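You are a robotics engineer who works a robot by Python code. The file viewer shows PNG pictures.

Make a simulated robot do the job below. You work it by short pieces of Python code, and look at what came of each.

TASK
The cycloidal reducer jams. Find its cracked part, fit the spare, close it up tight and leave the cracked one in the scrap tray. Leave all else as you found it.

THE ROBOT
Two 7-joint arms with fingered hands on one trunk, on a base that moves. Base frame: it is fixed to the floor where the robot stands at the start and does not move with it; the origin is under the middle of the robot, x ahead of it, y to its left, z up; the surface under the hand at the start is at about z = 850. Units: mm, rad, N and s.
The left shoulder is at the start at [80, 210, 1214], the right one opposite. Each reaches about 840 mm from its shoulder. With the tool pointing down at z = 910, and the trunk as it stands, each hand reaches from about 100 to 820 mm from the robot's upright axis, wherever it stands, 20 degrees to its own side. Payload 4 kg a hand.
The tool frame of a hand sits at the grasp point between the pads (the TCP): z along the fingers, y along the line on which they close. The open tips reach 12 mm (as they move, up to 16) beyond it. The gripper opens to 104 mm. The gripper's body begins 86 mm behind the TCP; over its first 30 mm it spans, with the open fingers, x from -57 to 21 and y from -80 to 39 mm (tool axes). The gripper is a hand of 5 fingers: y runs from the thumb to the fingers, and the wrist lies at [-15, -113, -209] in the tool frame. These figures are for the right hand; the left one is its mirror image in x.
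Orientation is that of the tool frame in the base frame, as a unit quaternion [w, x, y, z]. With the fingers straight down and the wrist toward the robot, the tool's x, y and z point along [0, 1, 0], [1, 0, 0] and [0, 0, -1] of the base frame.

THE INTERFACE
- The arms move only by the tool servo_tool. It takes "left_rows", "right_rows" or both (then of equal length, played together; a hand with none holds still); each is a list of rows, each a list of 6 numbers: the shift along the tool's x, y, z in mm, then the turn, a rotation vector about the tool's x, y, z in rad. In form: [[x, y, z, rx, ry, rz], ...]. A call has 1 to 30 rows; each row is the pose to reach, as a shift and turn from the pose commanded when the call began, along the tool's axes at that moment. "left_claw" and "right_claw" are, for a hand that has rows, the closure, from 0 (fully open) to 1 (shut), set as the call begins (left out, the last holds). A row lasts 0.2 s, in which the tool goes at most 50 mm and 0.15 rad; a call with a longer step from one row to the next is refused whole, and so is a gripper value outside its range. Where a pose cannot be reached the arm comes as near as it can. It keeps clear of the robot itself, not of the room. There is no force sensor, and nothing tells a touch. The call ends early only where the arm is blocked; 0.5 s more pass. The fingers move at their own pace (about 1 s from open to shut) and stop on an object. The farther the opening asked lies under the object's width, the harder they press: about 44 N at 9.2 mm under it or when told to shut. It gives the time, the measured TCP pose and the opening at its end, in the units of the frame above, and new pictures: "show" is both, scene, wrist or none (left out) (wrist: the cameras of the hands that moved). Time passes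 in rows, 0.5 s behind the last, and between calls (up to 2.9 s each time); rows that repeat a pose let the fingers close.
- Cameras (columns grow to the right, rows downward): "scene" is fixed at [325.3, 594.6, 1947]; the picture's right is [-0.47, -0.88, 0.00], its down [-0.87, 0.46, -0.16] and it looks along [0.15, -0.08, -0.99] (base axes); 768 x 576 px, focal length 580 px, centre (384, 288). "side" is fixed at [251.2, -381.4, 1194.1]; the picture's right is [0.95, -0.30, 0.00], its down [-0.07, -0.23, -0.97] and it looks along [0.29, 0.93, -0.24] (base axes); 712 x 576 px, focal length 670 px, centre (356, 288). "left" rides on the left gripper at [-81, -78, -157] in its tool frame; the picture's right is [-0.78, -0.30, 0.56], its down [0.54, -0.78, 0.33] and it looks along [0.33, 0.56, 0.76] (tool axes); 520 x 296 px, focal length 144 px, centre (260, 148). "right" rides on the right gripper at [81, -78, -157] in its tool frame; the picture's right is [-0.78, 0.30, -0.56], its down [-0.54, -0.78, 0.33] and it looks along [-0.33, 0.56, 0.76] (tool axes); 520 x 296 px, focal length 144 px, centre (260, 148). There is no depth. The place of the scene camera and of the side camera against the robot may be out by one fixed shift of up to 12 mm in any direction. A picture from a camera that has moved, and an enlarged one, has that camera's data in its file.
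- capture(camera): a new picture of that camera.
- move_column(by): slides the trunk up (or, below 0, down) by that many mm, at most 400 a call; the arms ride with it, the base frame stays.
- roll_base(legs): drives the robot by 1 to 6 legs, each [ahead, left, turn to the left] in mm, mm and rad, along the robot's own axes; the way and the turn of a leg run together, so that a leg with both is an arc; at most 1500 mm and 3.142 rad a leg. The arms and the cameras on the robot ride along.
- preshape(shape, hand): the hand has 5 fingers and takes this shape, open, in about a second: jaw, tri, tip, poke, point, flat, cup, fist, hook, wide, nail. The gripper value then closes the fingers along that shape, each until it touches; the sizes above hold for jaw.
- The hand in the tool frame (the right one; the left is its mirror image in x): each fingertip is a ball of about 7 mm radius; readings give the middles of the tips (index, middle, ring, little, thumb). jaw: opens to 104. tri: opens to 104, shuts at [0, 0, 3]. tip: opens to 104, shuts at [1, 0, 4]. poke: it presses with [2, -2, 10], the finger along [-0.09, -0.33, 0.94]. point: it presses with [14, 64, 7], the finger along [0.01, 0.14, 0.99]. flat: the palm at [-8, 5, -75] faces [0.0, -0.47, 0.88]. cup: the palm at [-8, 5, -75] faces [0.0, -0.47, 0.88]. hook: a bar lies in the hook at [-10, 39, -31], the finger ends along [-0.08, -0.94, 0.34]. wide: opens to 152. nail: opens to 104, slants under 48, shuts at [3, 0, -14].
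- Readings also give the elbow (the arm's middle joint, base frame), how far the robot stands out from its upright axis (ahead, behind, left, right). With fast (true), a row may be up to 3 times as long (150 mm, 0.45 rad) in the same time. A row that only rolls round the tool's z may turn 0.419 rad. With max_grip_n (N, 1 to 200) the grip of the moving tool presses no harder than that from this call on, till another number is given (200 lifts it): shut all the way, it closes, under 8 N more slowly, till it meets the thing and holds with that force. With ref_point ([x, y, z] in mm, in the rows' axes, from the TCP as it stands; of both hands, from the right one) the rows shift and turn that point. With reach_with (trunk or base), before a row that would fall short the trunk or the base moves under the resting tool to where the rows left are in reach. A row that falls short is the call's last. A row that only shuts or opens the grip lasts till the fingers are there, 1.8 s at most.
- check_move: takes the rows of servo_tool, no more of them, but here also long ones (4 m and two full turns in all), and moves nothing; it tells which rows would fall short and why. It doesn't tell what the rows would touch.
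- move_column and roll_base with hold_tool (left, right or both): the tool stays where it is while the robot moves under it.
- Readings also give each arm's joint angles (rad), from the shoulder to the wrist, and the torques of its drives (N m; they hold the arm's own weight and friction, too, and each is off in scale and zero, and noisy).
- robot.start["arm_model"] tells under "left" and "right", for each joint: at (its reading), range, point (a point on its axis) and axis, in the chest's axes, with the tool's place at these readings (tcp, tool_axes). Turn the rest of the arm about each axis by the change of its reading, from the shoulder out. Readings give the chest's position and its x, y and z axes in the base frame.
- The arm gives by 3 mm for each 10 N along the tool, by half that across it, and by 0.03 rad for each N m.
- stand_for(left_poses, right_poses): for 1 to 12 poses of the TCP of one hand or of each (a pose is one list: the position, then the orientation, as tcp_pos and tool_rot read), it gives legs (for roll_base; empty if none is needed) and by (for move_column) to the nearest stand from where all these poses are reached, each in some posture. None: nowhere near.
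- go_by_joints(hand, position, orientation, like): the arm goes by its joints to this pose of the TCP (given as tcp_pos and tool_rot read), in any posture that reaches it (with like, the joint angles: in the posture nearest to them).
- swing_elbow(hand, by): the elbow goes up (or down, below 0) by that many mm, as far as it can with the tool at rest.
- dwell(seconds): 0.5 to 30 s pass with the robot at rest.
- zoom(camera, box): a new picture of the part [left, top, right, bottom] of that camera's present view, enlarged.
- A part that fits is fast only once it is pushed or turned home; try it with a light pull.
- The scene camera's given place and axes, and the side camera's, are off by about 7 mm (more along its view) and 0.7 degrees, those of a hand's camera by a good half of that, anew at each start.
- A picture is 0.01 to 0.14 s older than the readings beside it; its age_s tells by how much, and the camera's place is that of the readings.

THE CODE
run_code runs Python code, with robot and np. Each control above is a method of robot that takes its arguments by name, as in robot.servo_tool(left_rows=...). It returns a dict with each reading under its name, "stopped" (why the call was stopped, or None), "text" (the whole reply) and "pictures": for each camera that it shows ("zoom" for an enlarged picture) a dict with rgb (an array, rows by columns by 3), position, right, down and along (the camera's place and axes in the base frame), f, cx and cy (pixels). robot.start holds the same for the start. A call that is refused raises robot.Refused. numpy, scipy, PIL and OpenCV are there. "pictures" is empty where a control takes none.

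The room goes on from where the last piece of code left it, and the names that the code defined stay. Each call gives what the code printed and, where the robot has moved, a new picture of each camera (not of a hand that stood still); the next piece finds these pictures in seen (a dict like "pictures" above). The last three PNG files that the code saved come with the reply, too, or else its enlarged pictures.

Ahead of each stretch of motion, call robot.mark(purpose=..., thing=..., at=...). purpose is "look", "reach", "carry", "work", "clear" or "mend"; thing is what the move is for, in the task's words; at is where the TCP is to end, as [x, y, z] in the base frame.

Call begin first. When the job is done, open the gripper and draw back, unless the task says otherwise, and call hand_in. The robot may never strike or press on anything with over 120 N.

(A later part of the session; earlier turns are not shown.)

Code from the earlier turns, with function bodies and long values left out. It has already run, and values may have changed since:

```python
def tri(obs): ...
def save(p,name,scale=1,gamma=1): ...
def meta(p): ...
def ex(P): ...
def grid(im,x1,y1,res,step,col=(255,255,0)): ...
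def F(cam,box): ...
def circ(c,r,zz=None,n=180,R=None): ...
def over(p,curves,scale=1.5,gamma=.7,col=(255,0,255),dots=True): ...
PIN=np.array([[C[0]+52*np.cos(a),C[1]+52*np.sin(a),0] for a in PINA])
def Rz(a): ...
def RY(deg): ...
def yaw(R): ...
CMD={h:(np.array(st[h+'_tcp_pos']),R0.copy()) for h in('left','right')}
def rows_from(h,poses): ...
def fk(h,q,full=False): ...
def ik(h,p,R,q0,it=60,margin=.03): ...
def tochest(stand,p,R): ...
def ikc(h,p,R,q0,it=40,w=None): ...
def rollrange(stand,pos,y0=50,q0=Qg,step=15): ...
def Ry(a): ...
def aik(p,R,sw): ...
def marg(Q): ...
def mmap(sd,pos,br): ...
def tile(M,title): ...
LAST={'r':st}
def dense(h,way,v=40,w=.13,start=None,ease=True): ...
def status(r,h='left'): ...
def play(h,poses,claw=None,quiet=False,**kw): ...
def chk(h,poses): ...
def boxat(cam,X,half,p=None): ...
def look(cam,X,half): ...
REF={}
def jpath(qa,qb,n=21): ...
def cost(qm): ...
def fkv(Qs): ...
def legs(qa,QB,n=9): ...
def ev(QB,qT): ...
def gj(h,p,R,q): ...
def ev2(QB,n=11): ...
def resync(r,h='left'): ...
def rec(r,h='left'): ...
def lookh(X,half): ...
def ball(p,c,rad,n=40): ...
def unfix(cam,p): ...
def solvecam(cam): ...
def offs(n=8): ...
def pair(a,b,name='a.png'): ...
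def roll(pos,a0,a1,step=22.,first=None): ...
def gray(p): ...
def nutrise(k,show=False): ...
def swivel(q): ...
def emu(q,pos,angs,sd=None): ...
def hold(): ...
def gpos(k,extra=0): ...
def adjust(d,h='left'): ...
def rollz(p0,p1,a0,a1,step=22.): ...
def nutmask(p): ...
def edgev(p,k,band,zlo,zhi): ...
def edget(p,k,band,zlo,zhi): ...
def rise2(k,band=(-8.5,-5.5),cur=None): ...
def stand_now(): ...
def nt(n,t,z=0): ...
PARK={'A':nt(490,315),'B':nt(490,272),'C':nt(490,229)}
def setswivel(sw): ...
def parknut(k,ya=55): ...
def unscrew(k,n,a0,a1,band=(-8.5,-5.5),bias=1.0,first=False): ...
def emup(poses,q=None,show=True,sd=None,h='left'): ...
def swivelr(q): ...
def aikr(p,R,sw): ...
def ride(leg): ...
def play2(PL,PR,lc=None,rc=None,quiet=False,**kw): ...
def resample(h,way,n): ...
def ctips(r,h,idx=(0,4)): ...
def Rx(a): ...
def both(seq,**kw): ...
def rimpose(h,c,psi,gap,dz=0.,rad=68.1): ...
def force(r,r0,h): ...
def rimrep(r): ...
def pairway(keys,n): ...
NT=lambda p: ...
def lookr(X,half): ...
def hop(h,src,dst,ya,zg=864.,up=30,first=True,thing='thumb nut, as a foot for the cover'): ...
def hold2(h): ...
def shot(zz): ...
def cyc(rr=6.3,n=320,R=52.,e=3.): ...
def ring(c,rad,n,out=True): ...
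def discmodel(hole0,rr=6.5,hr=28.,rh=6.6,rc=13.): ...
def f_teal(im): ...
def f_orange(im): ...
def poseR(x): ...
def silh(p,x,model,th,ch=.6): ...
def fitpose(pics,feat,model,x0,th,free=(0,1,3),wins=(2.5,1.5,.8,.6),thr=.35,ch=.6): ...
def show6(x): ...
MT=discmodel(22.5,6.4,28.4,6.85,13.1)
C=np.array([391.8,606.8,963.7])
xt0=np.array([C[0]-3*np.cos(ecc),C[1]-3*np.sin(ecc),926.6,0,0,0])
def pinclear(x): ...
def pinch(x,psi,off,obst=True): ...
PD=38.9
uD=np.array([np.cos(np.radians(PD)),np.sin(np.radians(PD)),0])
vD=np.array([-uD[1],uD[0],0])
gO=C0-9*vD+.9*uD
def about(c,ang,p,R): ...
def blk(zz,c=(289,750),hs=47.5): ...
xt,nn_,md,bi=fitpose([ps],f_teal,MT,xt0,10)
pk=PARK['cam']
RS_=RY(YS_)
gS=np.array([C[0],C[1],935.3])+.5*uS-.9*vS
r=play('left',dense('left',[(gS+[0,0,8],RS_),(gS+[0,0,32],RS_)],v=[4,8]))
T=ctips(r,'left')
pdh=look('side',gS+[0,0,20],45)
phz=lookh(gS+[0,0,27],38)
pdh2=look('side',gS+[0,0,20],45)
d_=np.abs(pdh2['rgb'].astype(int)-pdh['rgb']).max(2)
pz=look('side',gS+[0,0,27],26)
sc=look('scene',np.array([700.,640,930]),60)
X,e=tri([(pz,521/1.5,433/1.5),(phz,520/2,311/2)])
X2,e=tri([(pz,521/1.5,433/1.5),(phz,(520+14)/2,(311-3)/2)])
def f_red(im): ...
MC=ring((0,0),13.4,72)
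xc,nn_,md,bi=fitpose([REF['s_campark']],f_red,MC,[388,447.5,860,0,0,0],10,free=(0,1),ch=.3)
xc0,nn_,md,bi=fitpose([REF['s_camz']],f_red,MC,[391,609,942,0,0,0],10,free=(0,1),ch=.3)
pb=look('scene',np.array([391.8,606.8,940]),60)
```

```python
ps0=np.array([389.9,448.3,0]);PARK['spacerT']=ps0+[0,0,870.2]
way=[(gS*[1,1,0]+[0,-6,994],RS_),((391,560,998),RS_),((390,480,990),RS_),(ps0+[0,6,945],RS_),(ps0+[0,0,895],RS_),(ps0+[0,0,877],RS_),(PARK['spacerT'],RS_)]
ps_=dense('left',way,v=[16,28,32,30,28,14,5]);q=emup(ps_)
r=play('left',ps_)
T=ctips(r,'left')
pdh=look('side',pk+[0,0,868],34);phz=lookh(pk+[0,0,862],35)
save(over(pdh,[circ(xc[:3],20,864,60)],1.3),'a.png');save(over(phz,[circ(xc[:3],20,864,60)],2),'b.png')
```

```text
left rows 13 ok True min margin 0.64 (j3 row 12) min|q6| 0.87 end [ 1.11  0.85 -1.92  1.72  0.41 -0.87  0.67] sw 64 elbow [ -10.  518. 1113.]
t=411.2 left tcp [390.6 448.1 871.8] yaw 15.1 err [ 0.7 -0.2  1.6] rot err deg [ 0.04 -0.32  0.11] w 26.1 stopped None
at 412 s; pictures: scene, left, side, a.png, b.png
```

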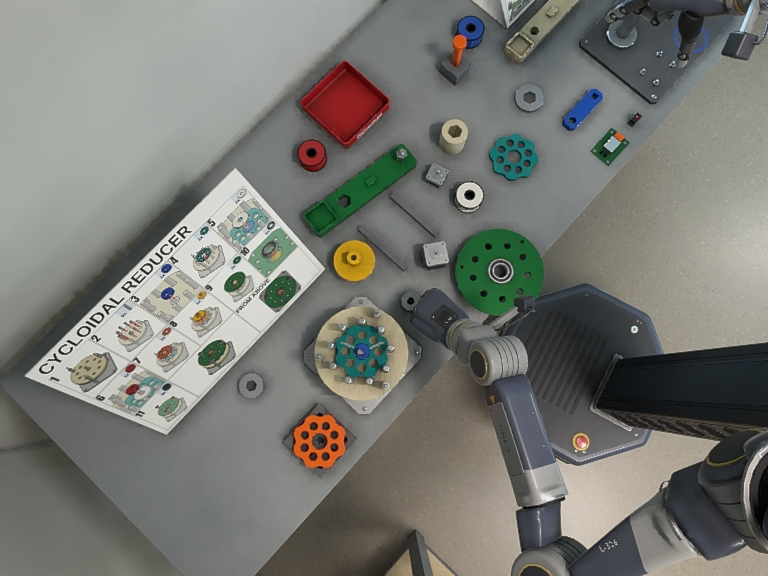

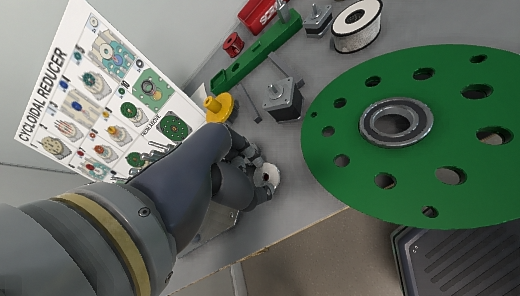

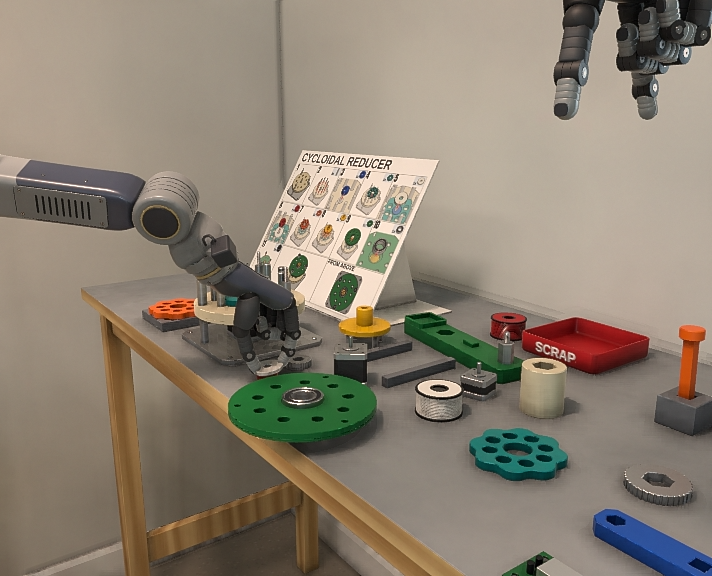

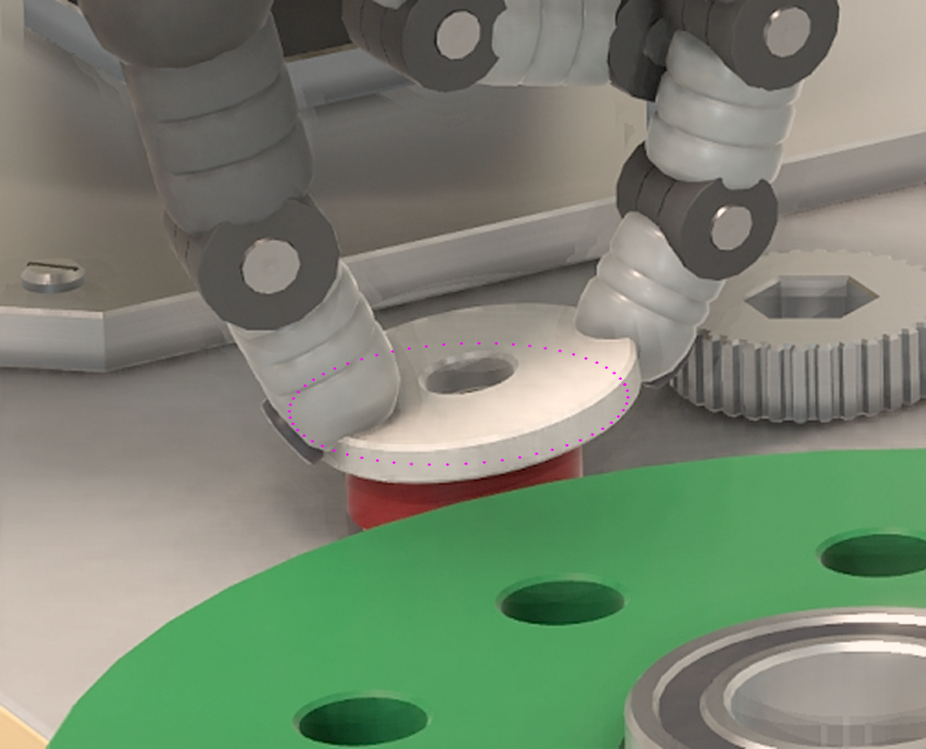

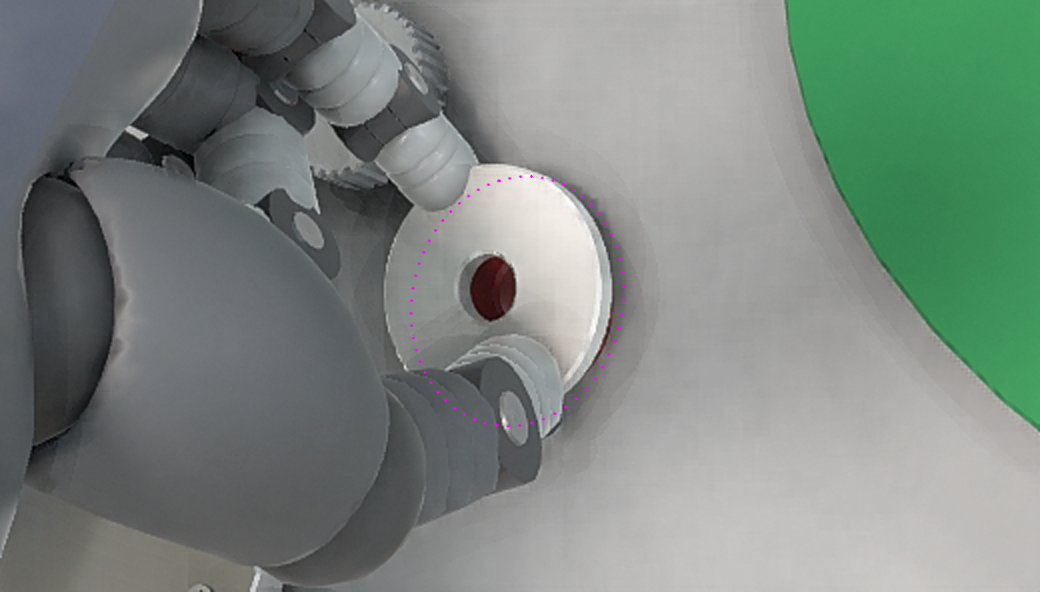

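```python
play('left',[(PARK['spacerT']+[-.5,0,-1.2],RS_)],quiet=True)
robot.mark(purpose='clear',thing='white spacer',at=list(map(float,PARK['spacerT'])))
r=play('left',hold2('left'),claw=.5)
pdh=look('side',pk+[0,0,868],34);phz=lookh(pk+[0,0,862],35)
pair(over(pdh,[circ(xc[:3],20,864,60)],1.),over(phz,[circ(xc[:3],20,864,60)],1.6),'a.png')
ps=look('scene',np.array([391.8,606.8,930]),58);pd=look('side',np.array([391.8,606.8,935]),52);REF['s_teal']=ps;REF['d_teal']=pd
xt,nn_,md,bi=fitpose([ps],f_teal,MT,xt,10);print(show6(xt),nn_,md,bi)
pair(over(ps,[],1.2),over(pd,[],1.2),'b.png')
print(pinclear(xt))
for psi in (36.9,38.9,40.9,-19,-21.1,-23):
    for off in (-11,-9,-7,-5,5,7,9,11):
        o=pinch(xt,psi,off)
        if min(o[2],o[5])>-1: print(psi,off,o.round(1))
```

```text
t=415.4 left tcp [390.1 447.8 870.2] yaw 15.1 err [ 0.7 -0.5  1.2] rot err deg [-0.05 -0.25  0.11] w 51.7 stopped None
xyz [392.91 604.85 926.6 ] yaw 38.59 tilt [0. 0.] [418] 0.17468216792974484 0.14175304994434168
-0.4106554839448737
36.9 -11 [ 52.4 -27.1  -0.6 -53.8 -21.9   2.5]
36.9 -9 [ 53.2 -22.    1.4 -54.4 -16.5   2.3]
36.9 -7 [ 53.8 -16.7   3.4 -54.9 -11.    0.3]
38.9 -11 [ 52.8 -24.    1.  -53.4 -25.1   1. ]
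38.9 -9 [ 53.5 -18.7   3.  -54.1 -19.9   3. ]
38.9 -7 [ 54.1 -13.3   2.  -54.7 -14.5   2.1]
38.9 -5 [ 54.4  -7.8   0.  -55.1  -9.    0.1]
40.9 -11 [ 53.2 -20.7   2.6 -52.7 -29.7  -0.6]
40.9 -9 [ 53.8 -15.3   2.2 -53.7 -23.1   1.4]
40.9 -7 [ 54.2  -9.8   0.2 -54.4 -17.9   3.4]
-19 7 [ 55.8   3.3   3.3 -46.6   9.9   0.1]
-19 9 [ 55.6   8.9   1.3 -46.7 -12.3   2.1]
-19 11 [ 55.2  14.5  -0.7 -47.3 -13.9   2.6]
-21.1 5 [ 55.5  -5.5   0.1 -46.8  11.6   0. ]
-21.1 7 [ 55.6  -0.1   2.1 -46.9 -12.9   2. ]
-21.1 9 [ 55.5   5.4   3.  -47.6 -16.4   3. ]
-21.1 11 [ 55.2  11.    1.  -48.1 -12.6   1. ]
-23 7 [ 55.3  -3.6   0.3 -47.7 -18.6   3.5]
-23 9 [ 55.4   1.8   2.3 -48.3 -15.6   1.5]
-23 11 [ 55.2   7.3   2.6 -48.7 -10.9  -0.5]
at 417 s; pictures: scene, left, side, a.png, b.png
```

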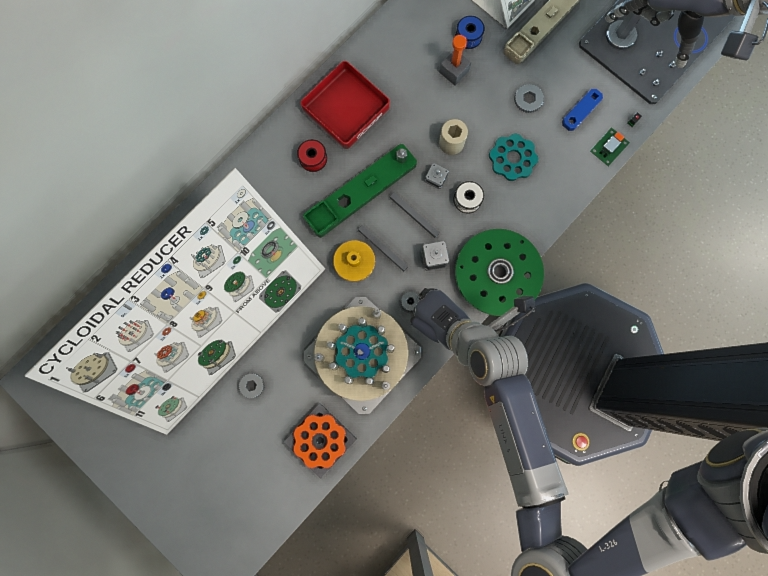

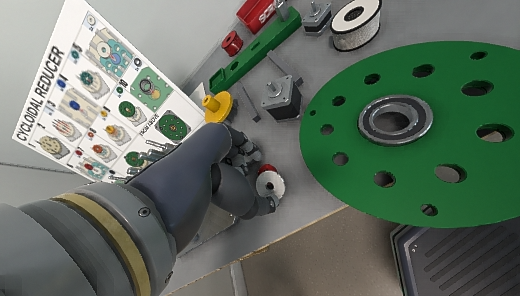

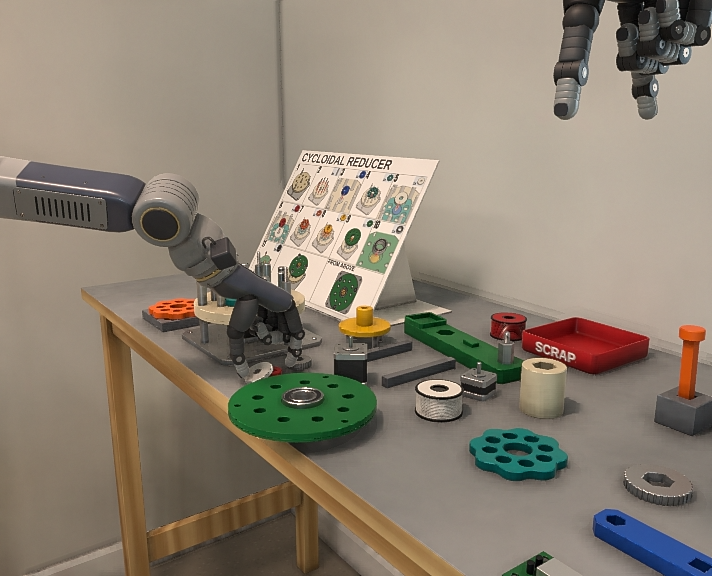

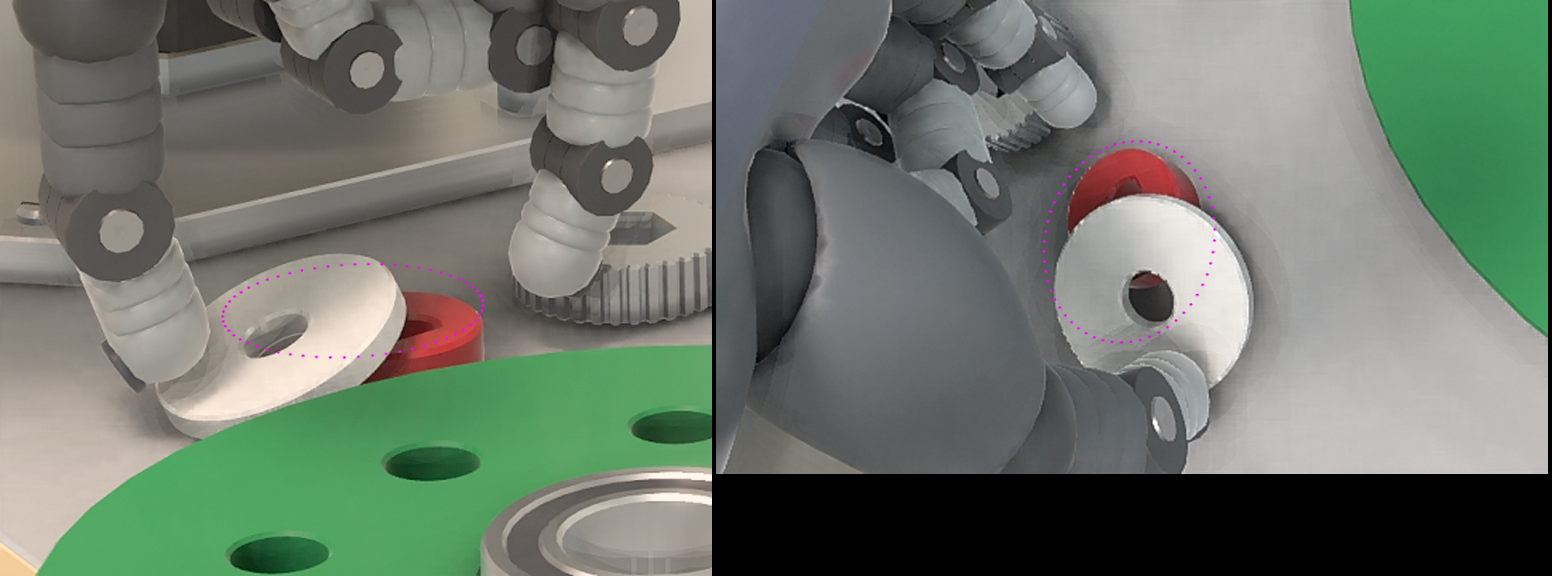

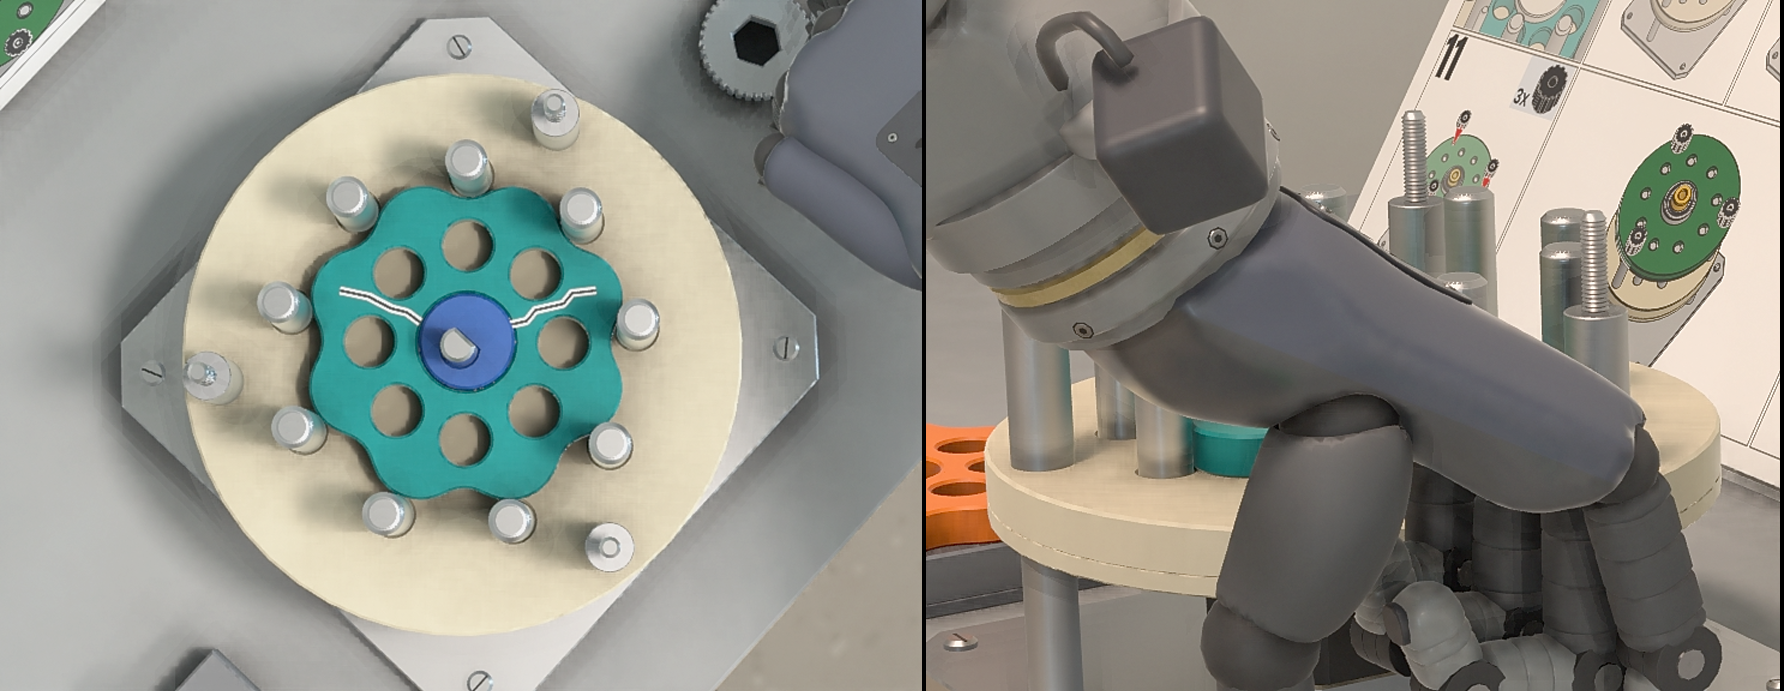

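```python
RD=RY(PD);gT=np.array([C[0],C[1],926.7])-8.4*np.r_[vD[:2],0]+.5*np.r_[uD[:2],0];print(gT,gO,uD,vD)
p0=CMD['left'][0].copy()
way=[(p0+[-1,0,12],RS_),(p0+[-1,0,40],RS_)]
play('left',dense('left',way,v=[8,20]),quiet=True)
robot.mark(purpose='reach',thing='cracked disc',at=list(map(float,gT)))
way=[((390,456,955),RY(18)),((392,490,998),RY(25)),((396,575,1002),RY(37)),(gT+[0,-2,66],RD),(gT+[0,0,52],RD),(gT+[0,0,38],RD)]
ps_=dense('left',way,v=[35,40,40,30,18,12]);q=emup(ps_);emup([(gT,RD)],q)
r=play('left',ps_,claw=0)
T=ctips(r,'left');print(T,r['left_fingertips'])
pdh=look('side',gT+[0,0,25],75);phz=lookh(gT+[0,0,30],70)
save(over(pdh,[ball(pdh,t,7) for t in T],1.4),'a.png');save(over(phz,[ball(phz,t,7) for t in T]+[circ(p,5,960.7,20) for p in PIN],2),'b.png')
sS=look('scene',pk+[-6,0,860],32);dS=look('side',pk+[-6,0,860],30);REF['s_sp']=sS;REF['d_sp']=dS;pair(over(sS,[],1),over(dS,[],1),'c.png')
```

```text
[397.46 600.58 926.7 ] [398.15 600.36   0.  ] [0.78 0.63 0.  ] [-0.63  0.78  0.  ]
left rows 9 ok True min margin 0.65 (j4 row 2) min|q6| 1.02 end [ 1.05  1.04 -1.56  1.61  0.63 -1.1   0.74] sw 66 elbow [  -0.  549. 1155.]
left rows 1 ok True min margin 0.81 (j1 row 0) min|q6| 1.01 end [ 1.06  0.98 -1.61  1.54  0.56 -1.01  0.75] sw 66 elbow [  -1.  538. 1139.]
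t=422.4 left tcp [397.8 601.8 966.2] yaw 39.2 err [0.34 1.22 1.5 ] rot err deg [-0.15 -0.05  0.28] w 95.3 stopped None
[[439.36 635.28 960.8 ]
 [351.36 564.4  962.9 ]] [[0.7, 54.4, 3.9], [8.8, -4.0, -49.1], [24.7, -7.1, -55.8], [36.3, -8.1, -61.9], [0.8, -58.6, 1.8]]
at 424 s; pictures: scene, left, side, a.png, b.png, c.png
```

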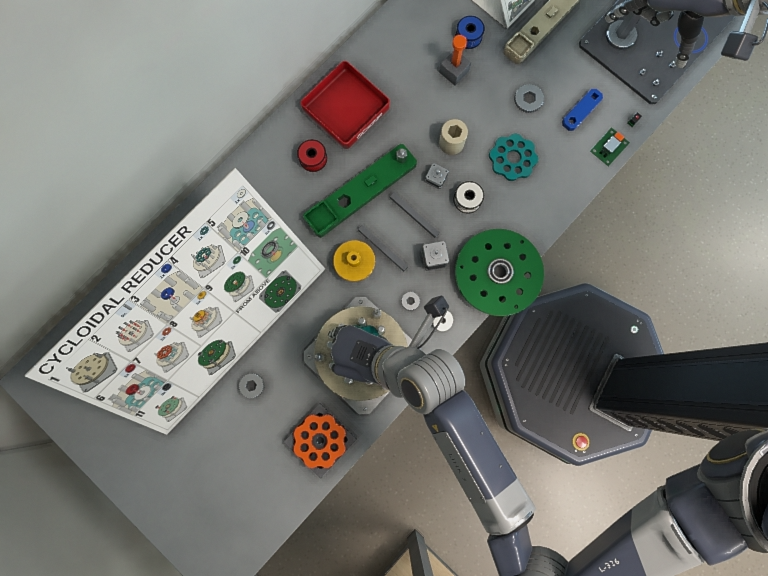

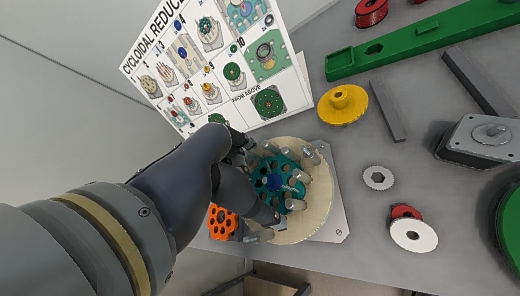

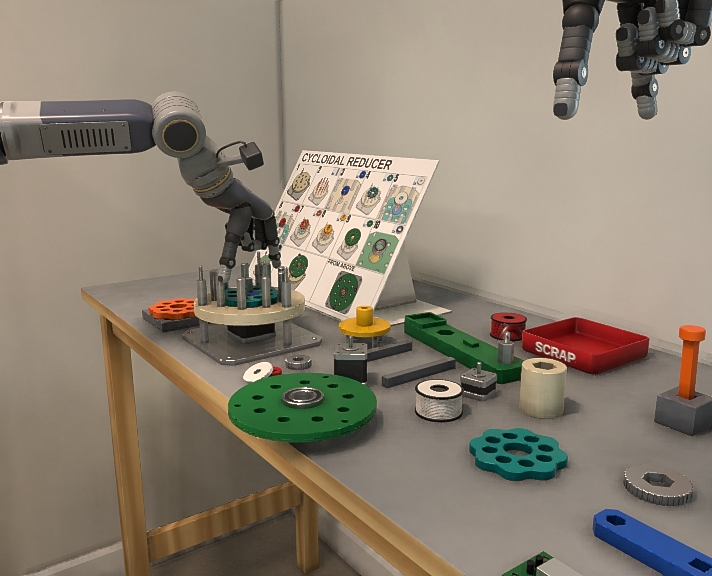

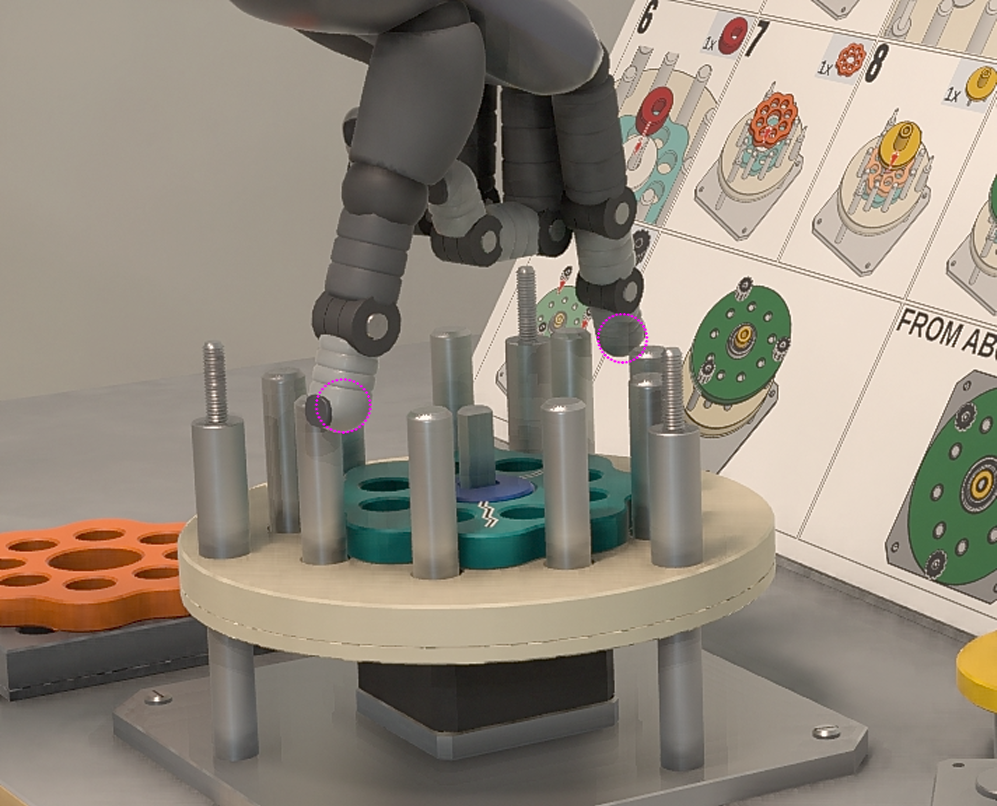

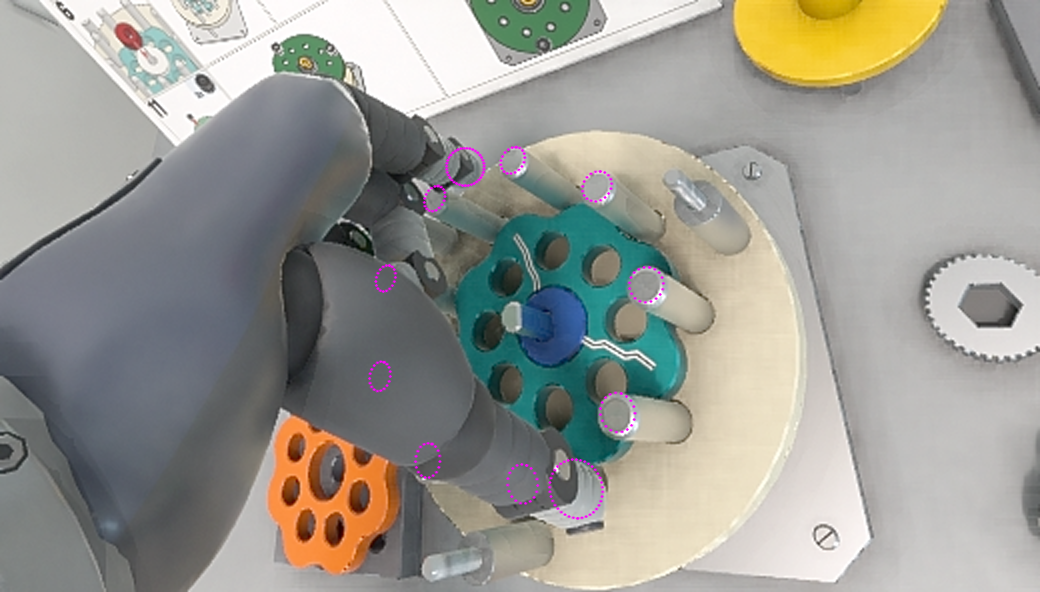

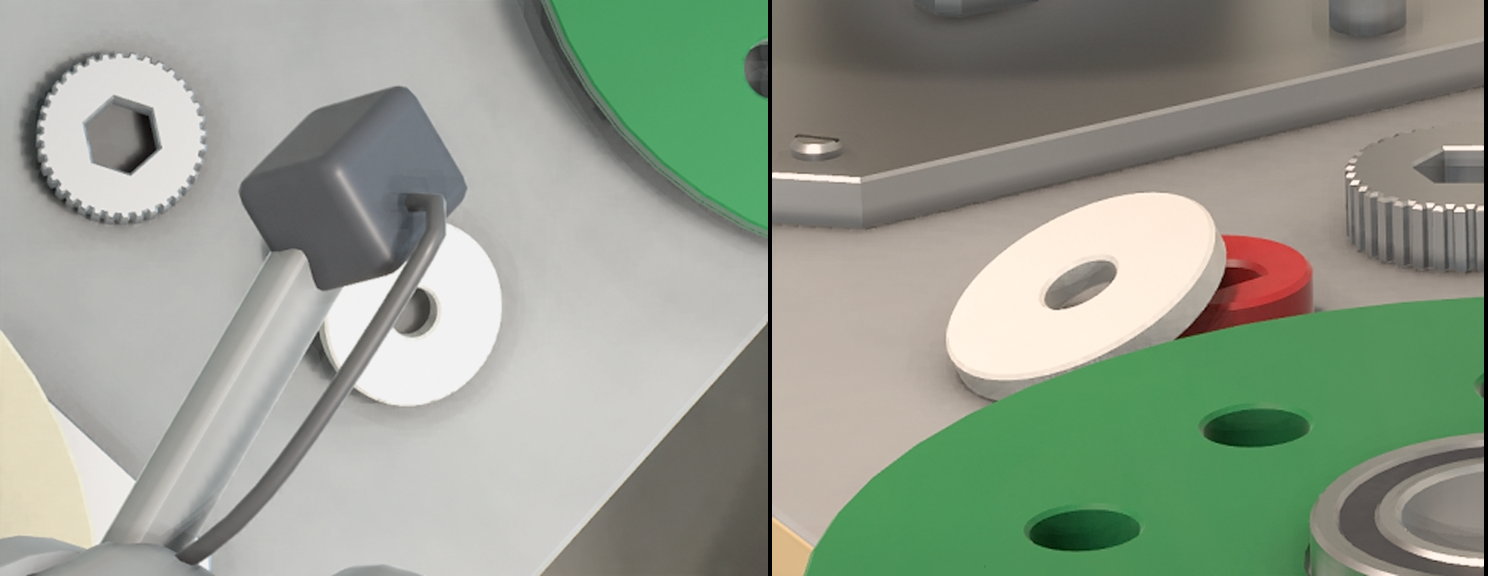

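```python
gT=np.array([C[0],C[1],926.7])-8.4*vD+1.6*uD
r0_=LAST['r']
r=play('left',dense('left',[(gT+[0,0,28],RD),(gT+[0,0,8],RD),(gT,RD)],v=[10,10,4]))
T=ctips(r,'left');print(T,r['left_fingertips'],force(r,r0_,'left'))
pdh=look('side',gT+[0,0,12],68);phz=lookh(gT+[0,0,0],70)
save(over(pdh,[ball(pdh,t,7) for t in T],1.5),'a.png');save(over(phz,[ball(phz,t,7) for t in T]+[circ(p,5,960.7,20) for p in PIN],2),'b.png')
# best pose for the disc between the pins
def f_blue(im): im=im.astype(np.float32);return np.clip((im[...,2]-im[...,1])/(im.sum(2)/3+12)*2.5,0,1)
xb,nn_,md,bi=fitpose([REF['s_teal']],f_blue,MC,[392.9,604.5,927.5,0,0,0],1,free=(0,1),ch=.3);print(xb,nn_,md,bi,np.degrees(np.arctan2(*(xb[:2]-C[:2])[::-1])),np.linalg.norm(xb[:2]-C[:2]))
for ya in np.arange(36,45,1.):
    print(ya,[round(pinclear(np.r_[c_,926.6,np.radians(ya),0,0]),2) for c_ in (xt[:2],xb[:2],xt0[:2])])
```

```text
t=427.7 left tcp [399.3 601.9 926.7] yaw 39.2 err [0.98 0.63 0.  ] rot err deg [-0.1  -0.21  0.28] w 95.3 stopped None
[[440.22 635.97 922.8 ]
 [352.21 565.09 924.9 ]] [[0.7, 54.4, 3.9], [8.8, -4.0, -49.1], [24.7, -7.1, -55.8], [36.3, -8.1, -61.9], [0.8, -58.6, 1.8]] [ 0.41  0.56 -0.91]
[392.28 605.4  927.5    0.     0.     0.  ] [27] 0.0938562924428082 -0.039531190308925705 -71.28985774059642 1.4813392161236303
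36.0 [np.float64(-1.1), np.float64(-1.62), np.float64(-1.41)]
37.0 [np.float64(-0.82), np.float64(-1.45), np.float64(-1.01)]
38.0 [np.float64(-0.52), np.float64(-1.31), np.float64(-0.6)]
39.0 [np.float64(-0.34), np.float64(-1.14), np.float64(-0.18)]
40.0 [np.float64(-0.25), np.float64(-1.06), np.float64(0.23)]
41.0 [np.float64(-0.33), np.float64(-1.0), np.float64(0.36)]
42.0 [np.float64(-0.54), np.float64(-1.01), np.float64(-0.04)]
43.0 [np.float64(-0.78), np.float64(-1.07), np.float64(-0.45)]
44.0 [np.float64(-1.09), np.float64(-1.18), np.float64(-0.87)]
at 428 s; pictures: scene, left, side, a.png, b.png
```

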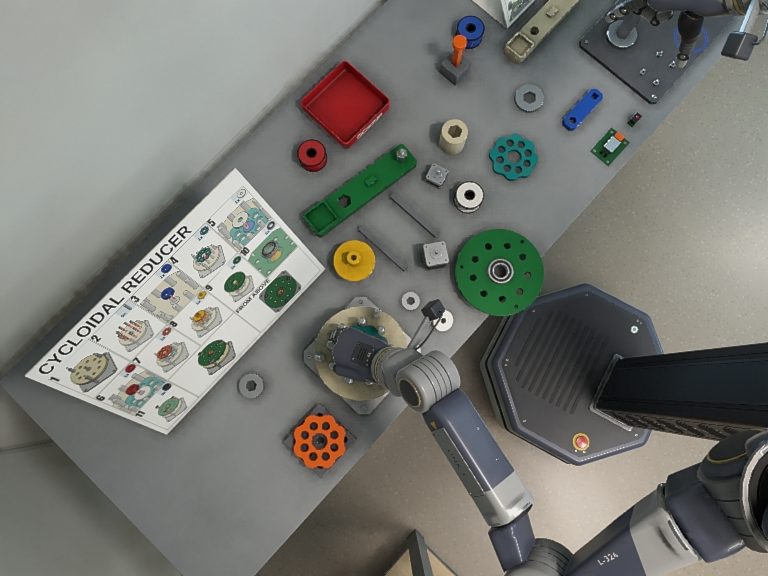

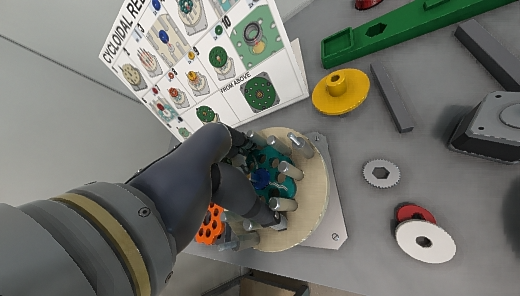

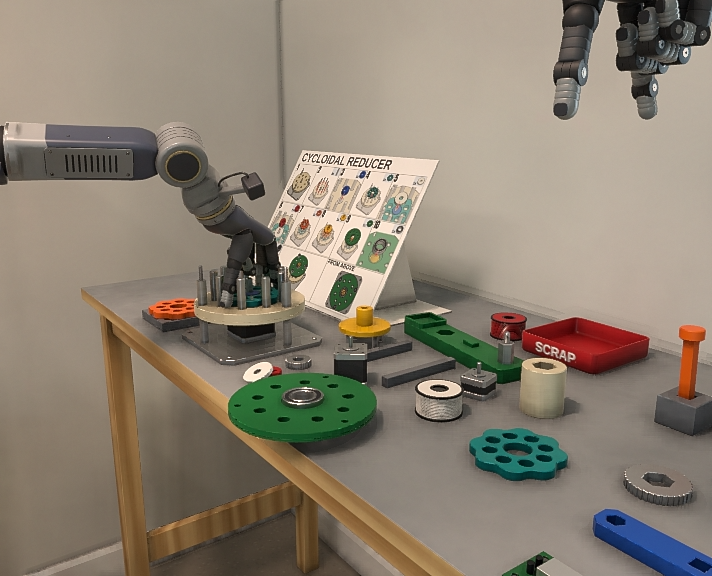

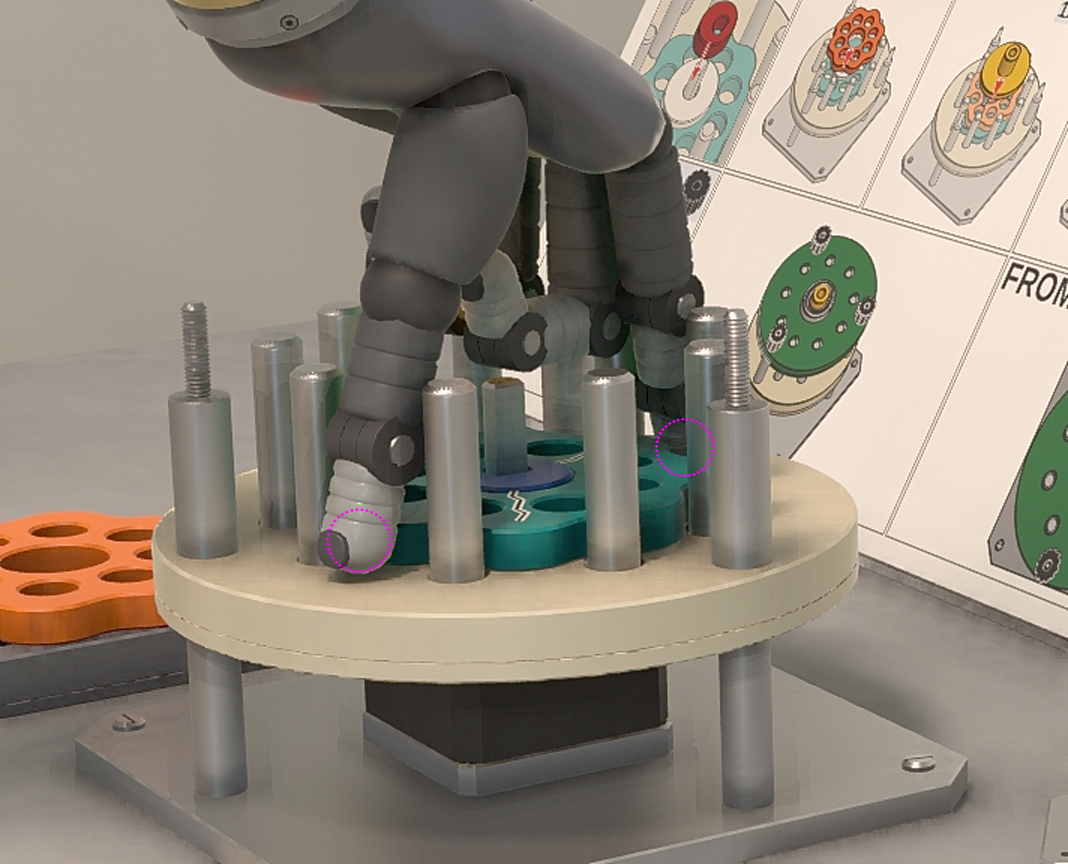

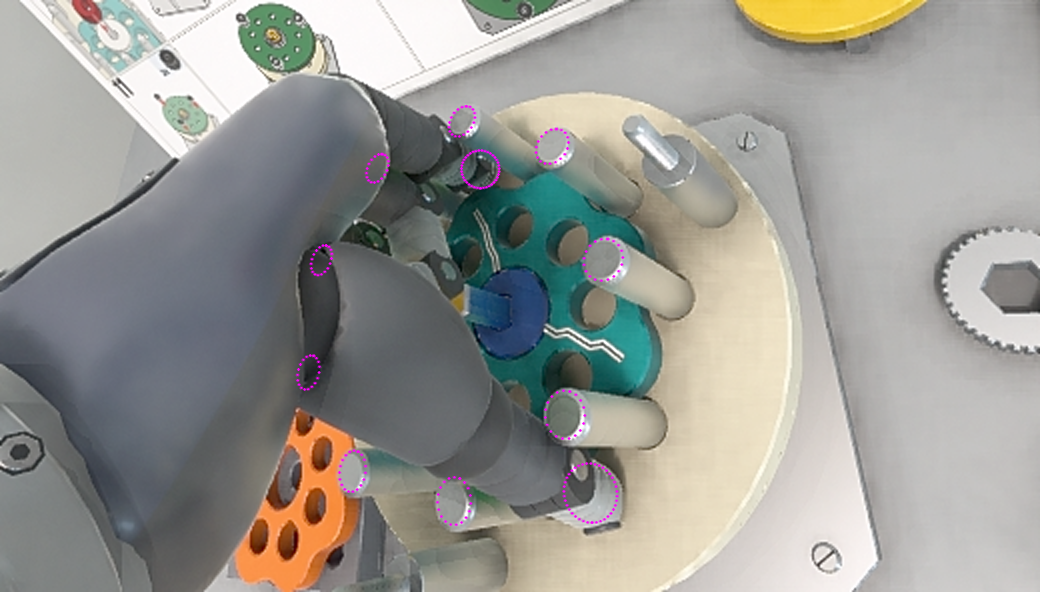

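```python
robot.mark(purpose='carry',thing='cracked disc',at=[836.,405.,868.])
r=play('left',hold2('left'),claw=1,max_grip_n=10);print(r['left_fingertips']);rg_=r
assert r['left_width']>80
cT=np.r_[xt[:2],0]
Rr=Rz(np.radians(1.3));gT2=cT+Rr@(gT-cT)+[0,-.3,0];RT2=Rr@RD
r=play('left',dense('left',[(gT2+[0,0,3],RT2),(gT2+[0,0,14],RT2)],v=[2,4]))
T=ctips(r,'left');print(T,r['left_fingertips'],force(r,rg_,'left'))
pdh=look('side',gT+[0,0,12],68);phz=lookh(gT+[0,0,10],70)
save(over(pdh,[ball(pdh,t,7) for t in T]+[circ(p,5,960.7,20) for p in PIN],1.5),'a.png');save(over(phz,[ball(phz,t,7) for t in T]+[circ(p,5,960.7,20) for p in PIN],2),'b.png')
```

```text
t=429.3 left tcp [399.  601.4 926.4] yaw 39.2 err [ 0.68  0.13 -0.3 ] rot err deg [-0.2  -0.16  0.28] w 92.1 stopped None
[[-0.2, 48.0, 5.0], [9.8, -4.2, -52.1], [24.8, -6.7, -60.5], [35.6, -7.5, -66.7], [-0.6, -50.4, 4.3]]
t=431.1 left tcp [398.3 600.7 939.5] yaw 40.0 err [-0.1  -0.39 -1.2 ] rot err deg [-0.2  -0.16 -0.15] w 89.0 stopped None
[[434.2  630.3  935.2 ]
 [360.92 567.98 936.3 ]] [[-0.8, 46.2, 5.5], [8.2, -3.3, -58.9], [23.8, -4.5, -65.4], [37.0, -6.7, -70.2], [-1.1, -50.0, 4.4]] [-1.04  0.73  2.61]
at 432 s; pictures: scene, left, side, a.png, b.png
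```

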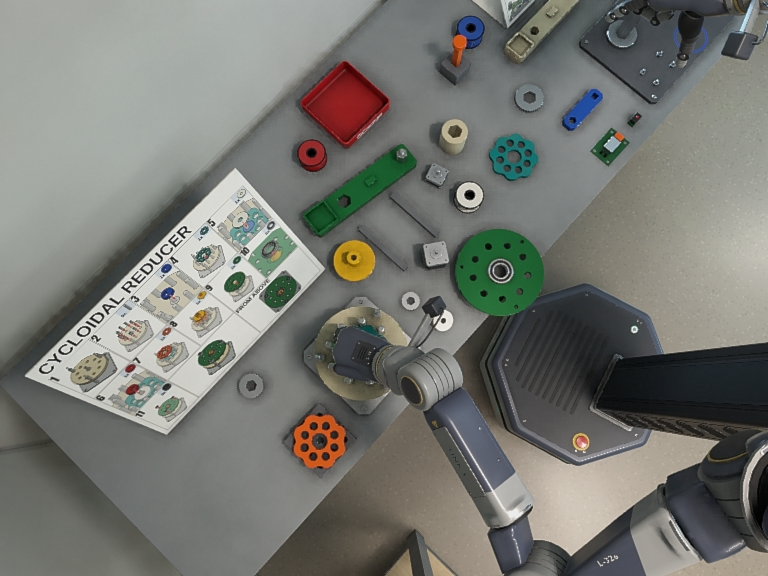

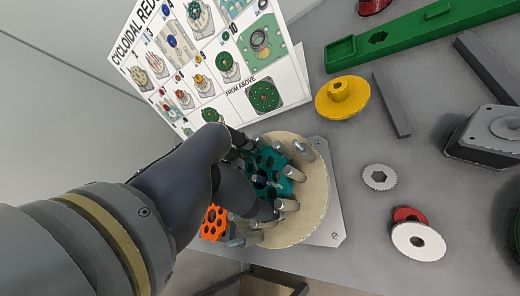

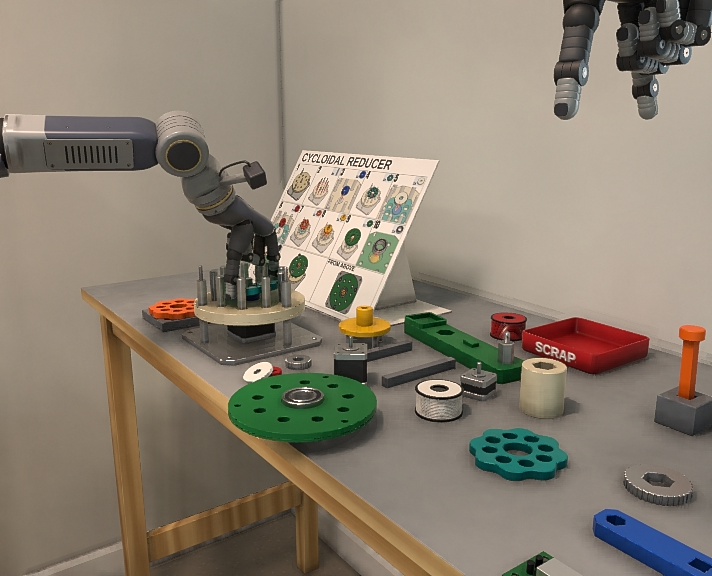

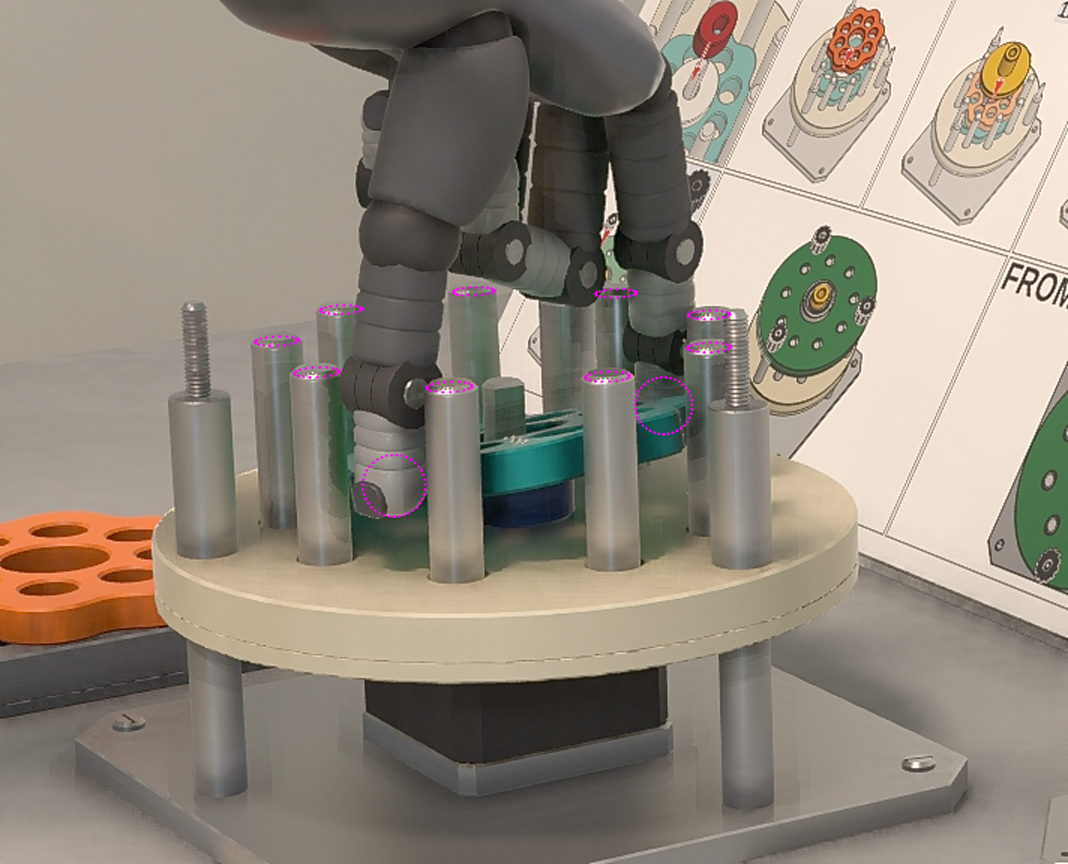

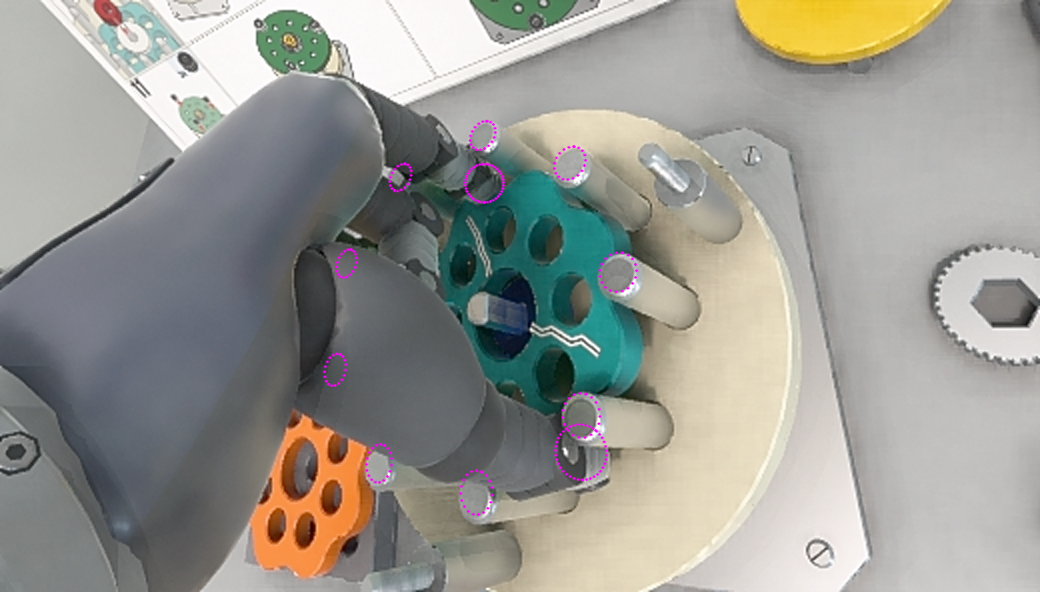

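```python
pdz=look('side',np.array([392,606,930.]),52);phz=lookh(np.array([392,606,935.]),58)
best=None
for tl in (6,10,14):
    ax=np.radians(tl)*(-uD)
    x0=np.r_[xt[:2],938,np.radians(39.9),ax[0],ax[1]]
    o=fitpose([pdz,phz],f_teal,MT,x0,10,free=(0,1,2,3,4,5),wins=(3,2,1.2,.8));print(show6(o[0]),o[1:])
    if best is None or sum(o[1])>sum(best[1]): best=o
x1=best[0];print('tilt about u',np.degrees(x1[4:]@uD[:2]),'about v',np.degrees(x1[4:]@vD[:2]))
cb=np.array([392.6,604.6,0])
save(over(pdz,[silh(pdz,x1,MT,10)[0],circ(cb,13.2,916.7,60),circ(cb,13.2,927.5,60)],1.5),'a.png');save(over(phz,[silh(phz,x1,MT,10)[0]],2),'b.png')
```

```text
xyz [390.83 605.92 936.86] yaw 41.54 tilt [-10.56  -7.62] ([85, 182], 0.2421702947824176, 0.13492507071820065)
xyz [390.82 605.92 936.87] yaw 41.54 tilt [-10.56  -7.59] ([87, 182], 0.24374202003162895, 0.134816460075093)
xyz [390.83 605.92 936.86] yaw 41.53 tilt [-10.56  -7.63] ([86, 182], 0.23984349888769269, 0.1354754742265487)
tilt about u -12.98454815825329 about v 0.7286257167087076
at 434 s; pictures: a.png, b.png
```

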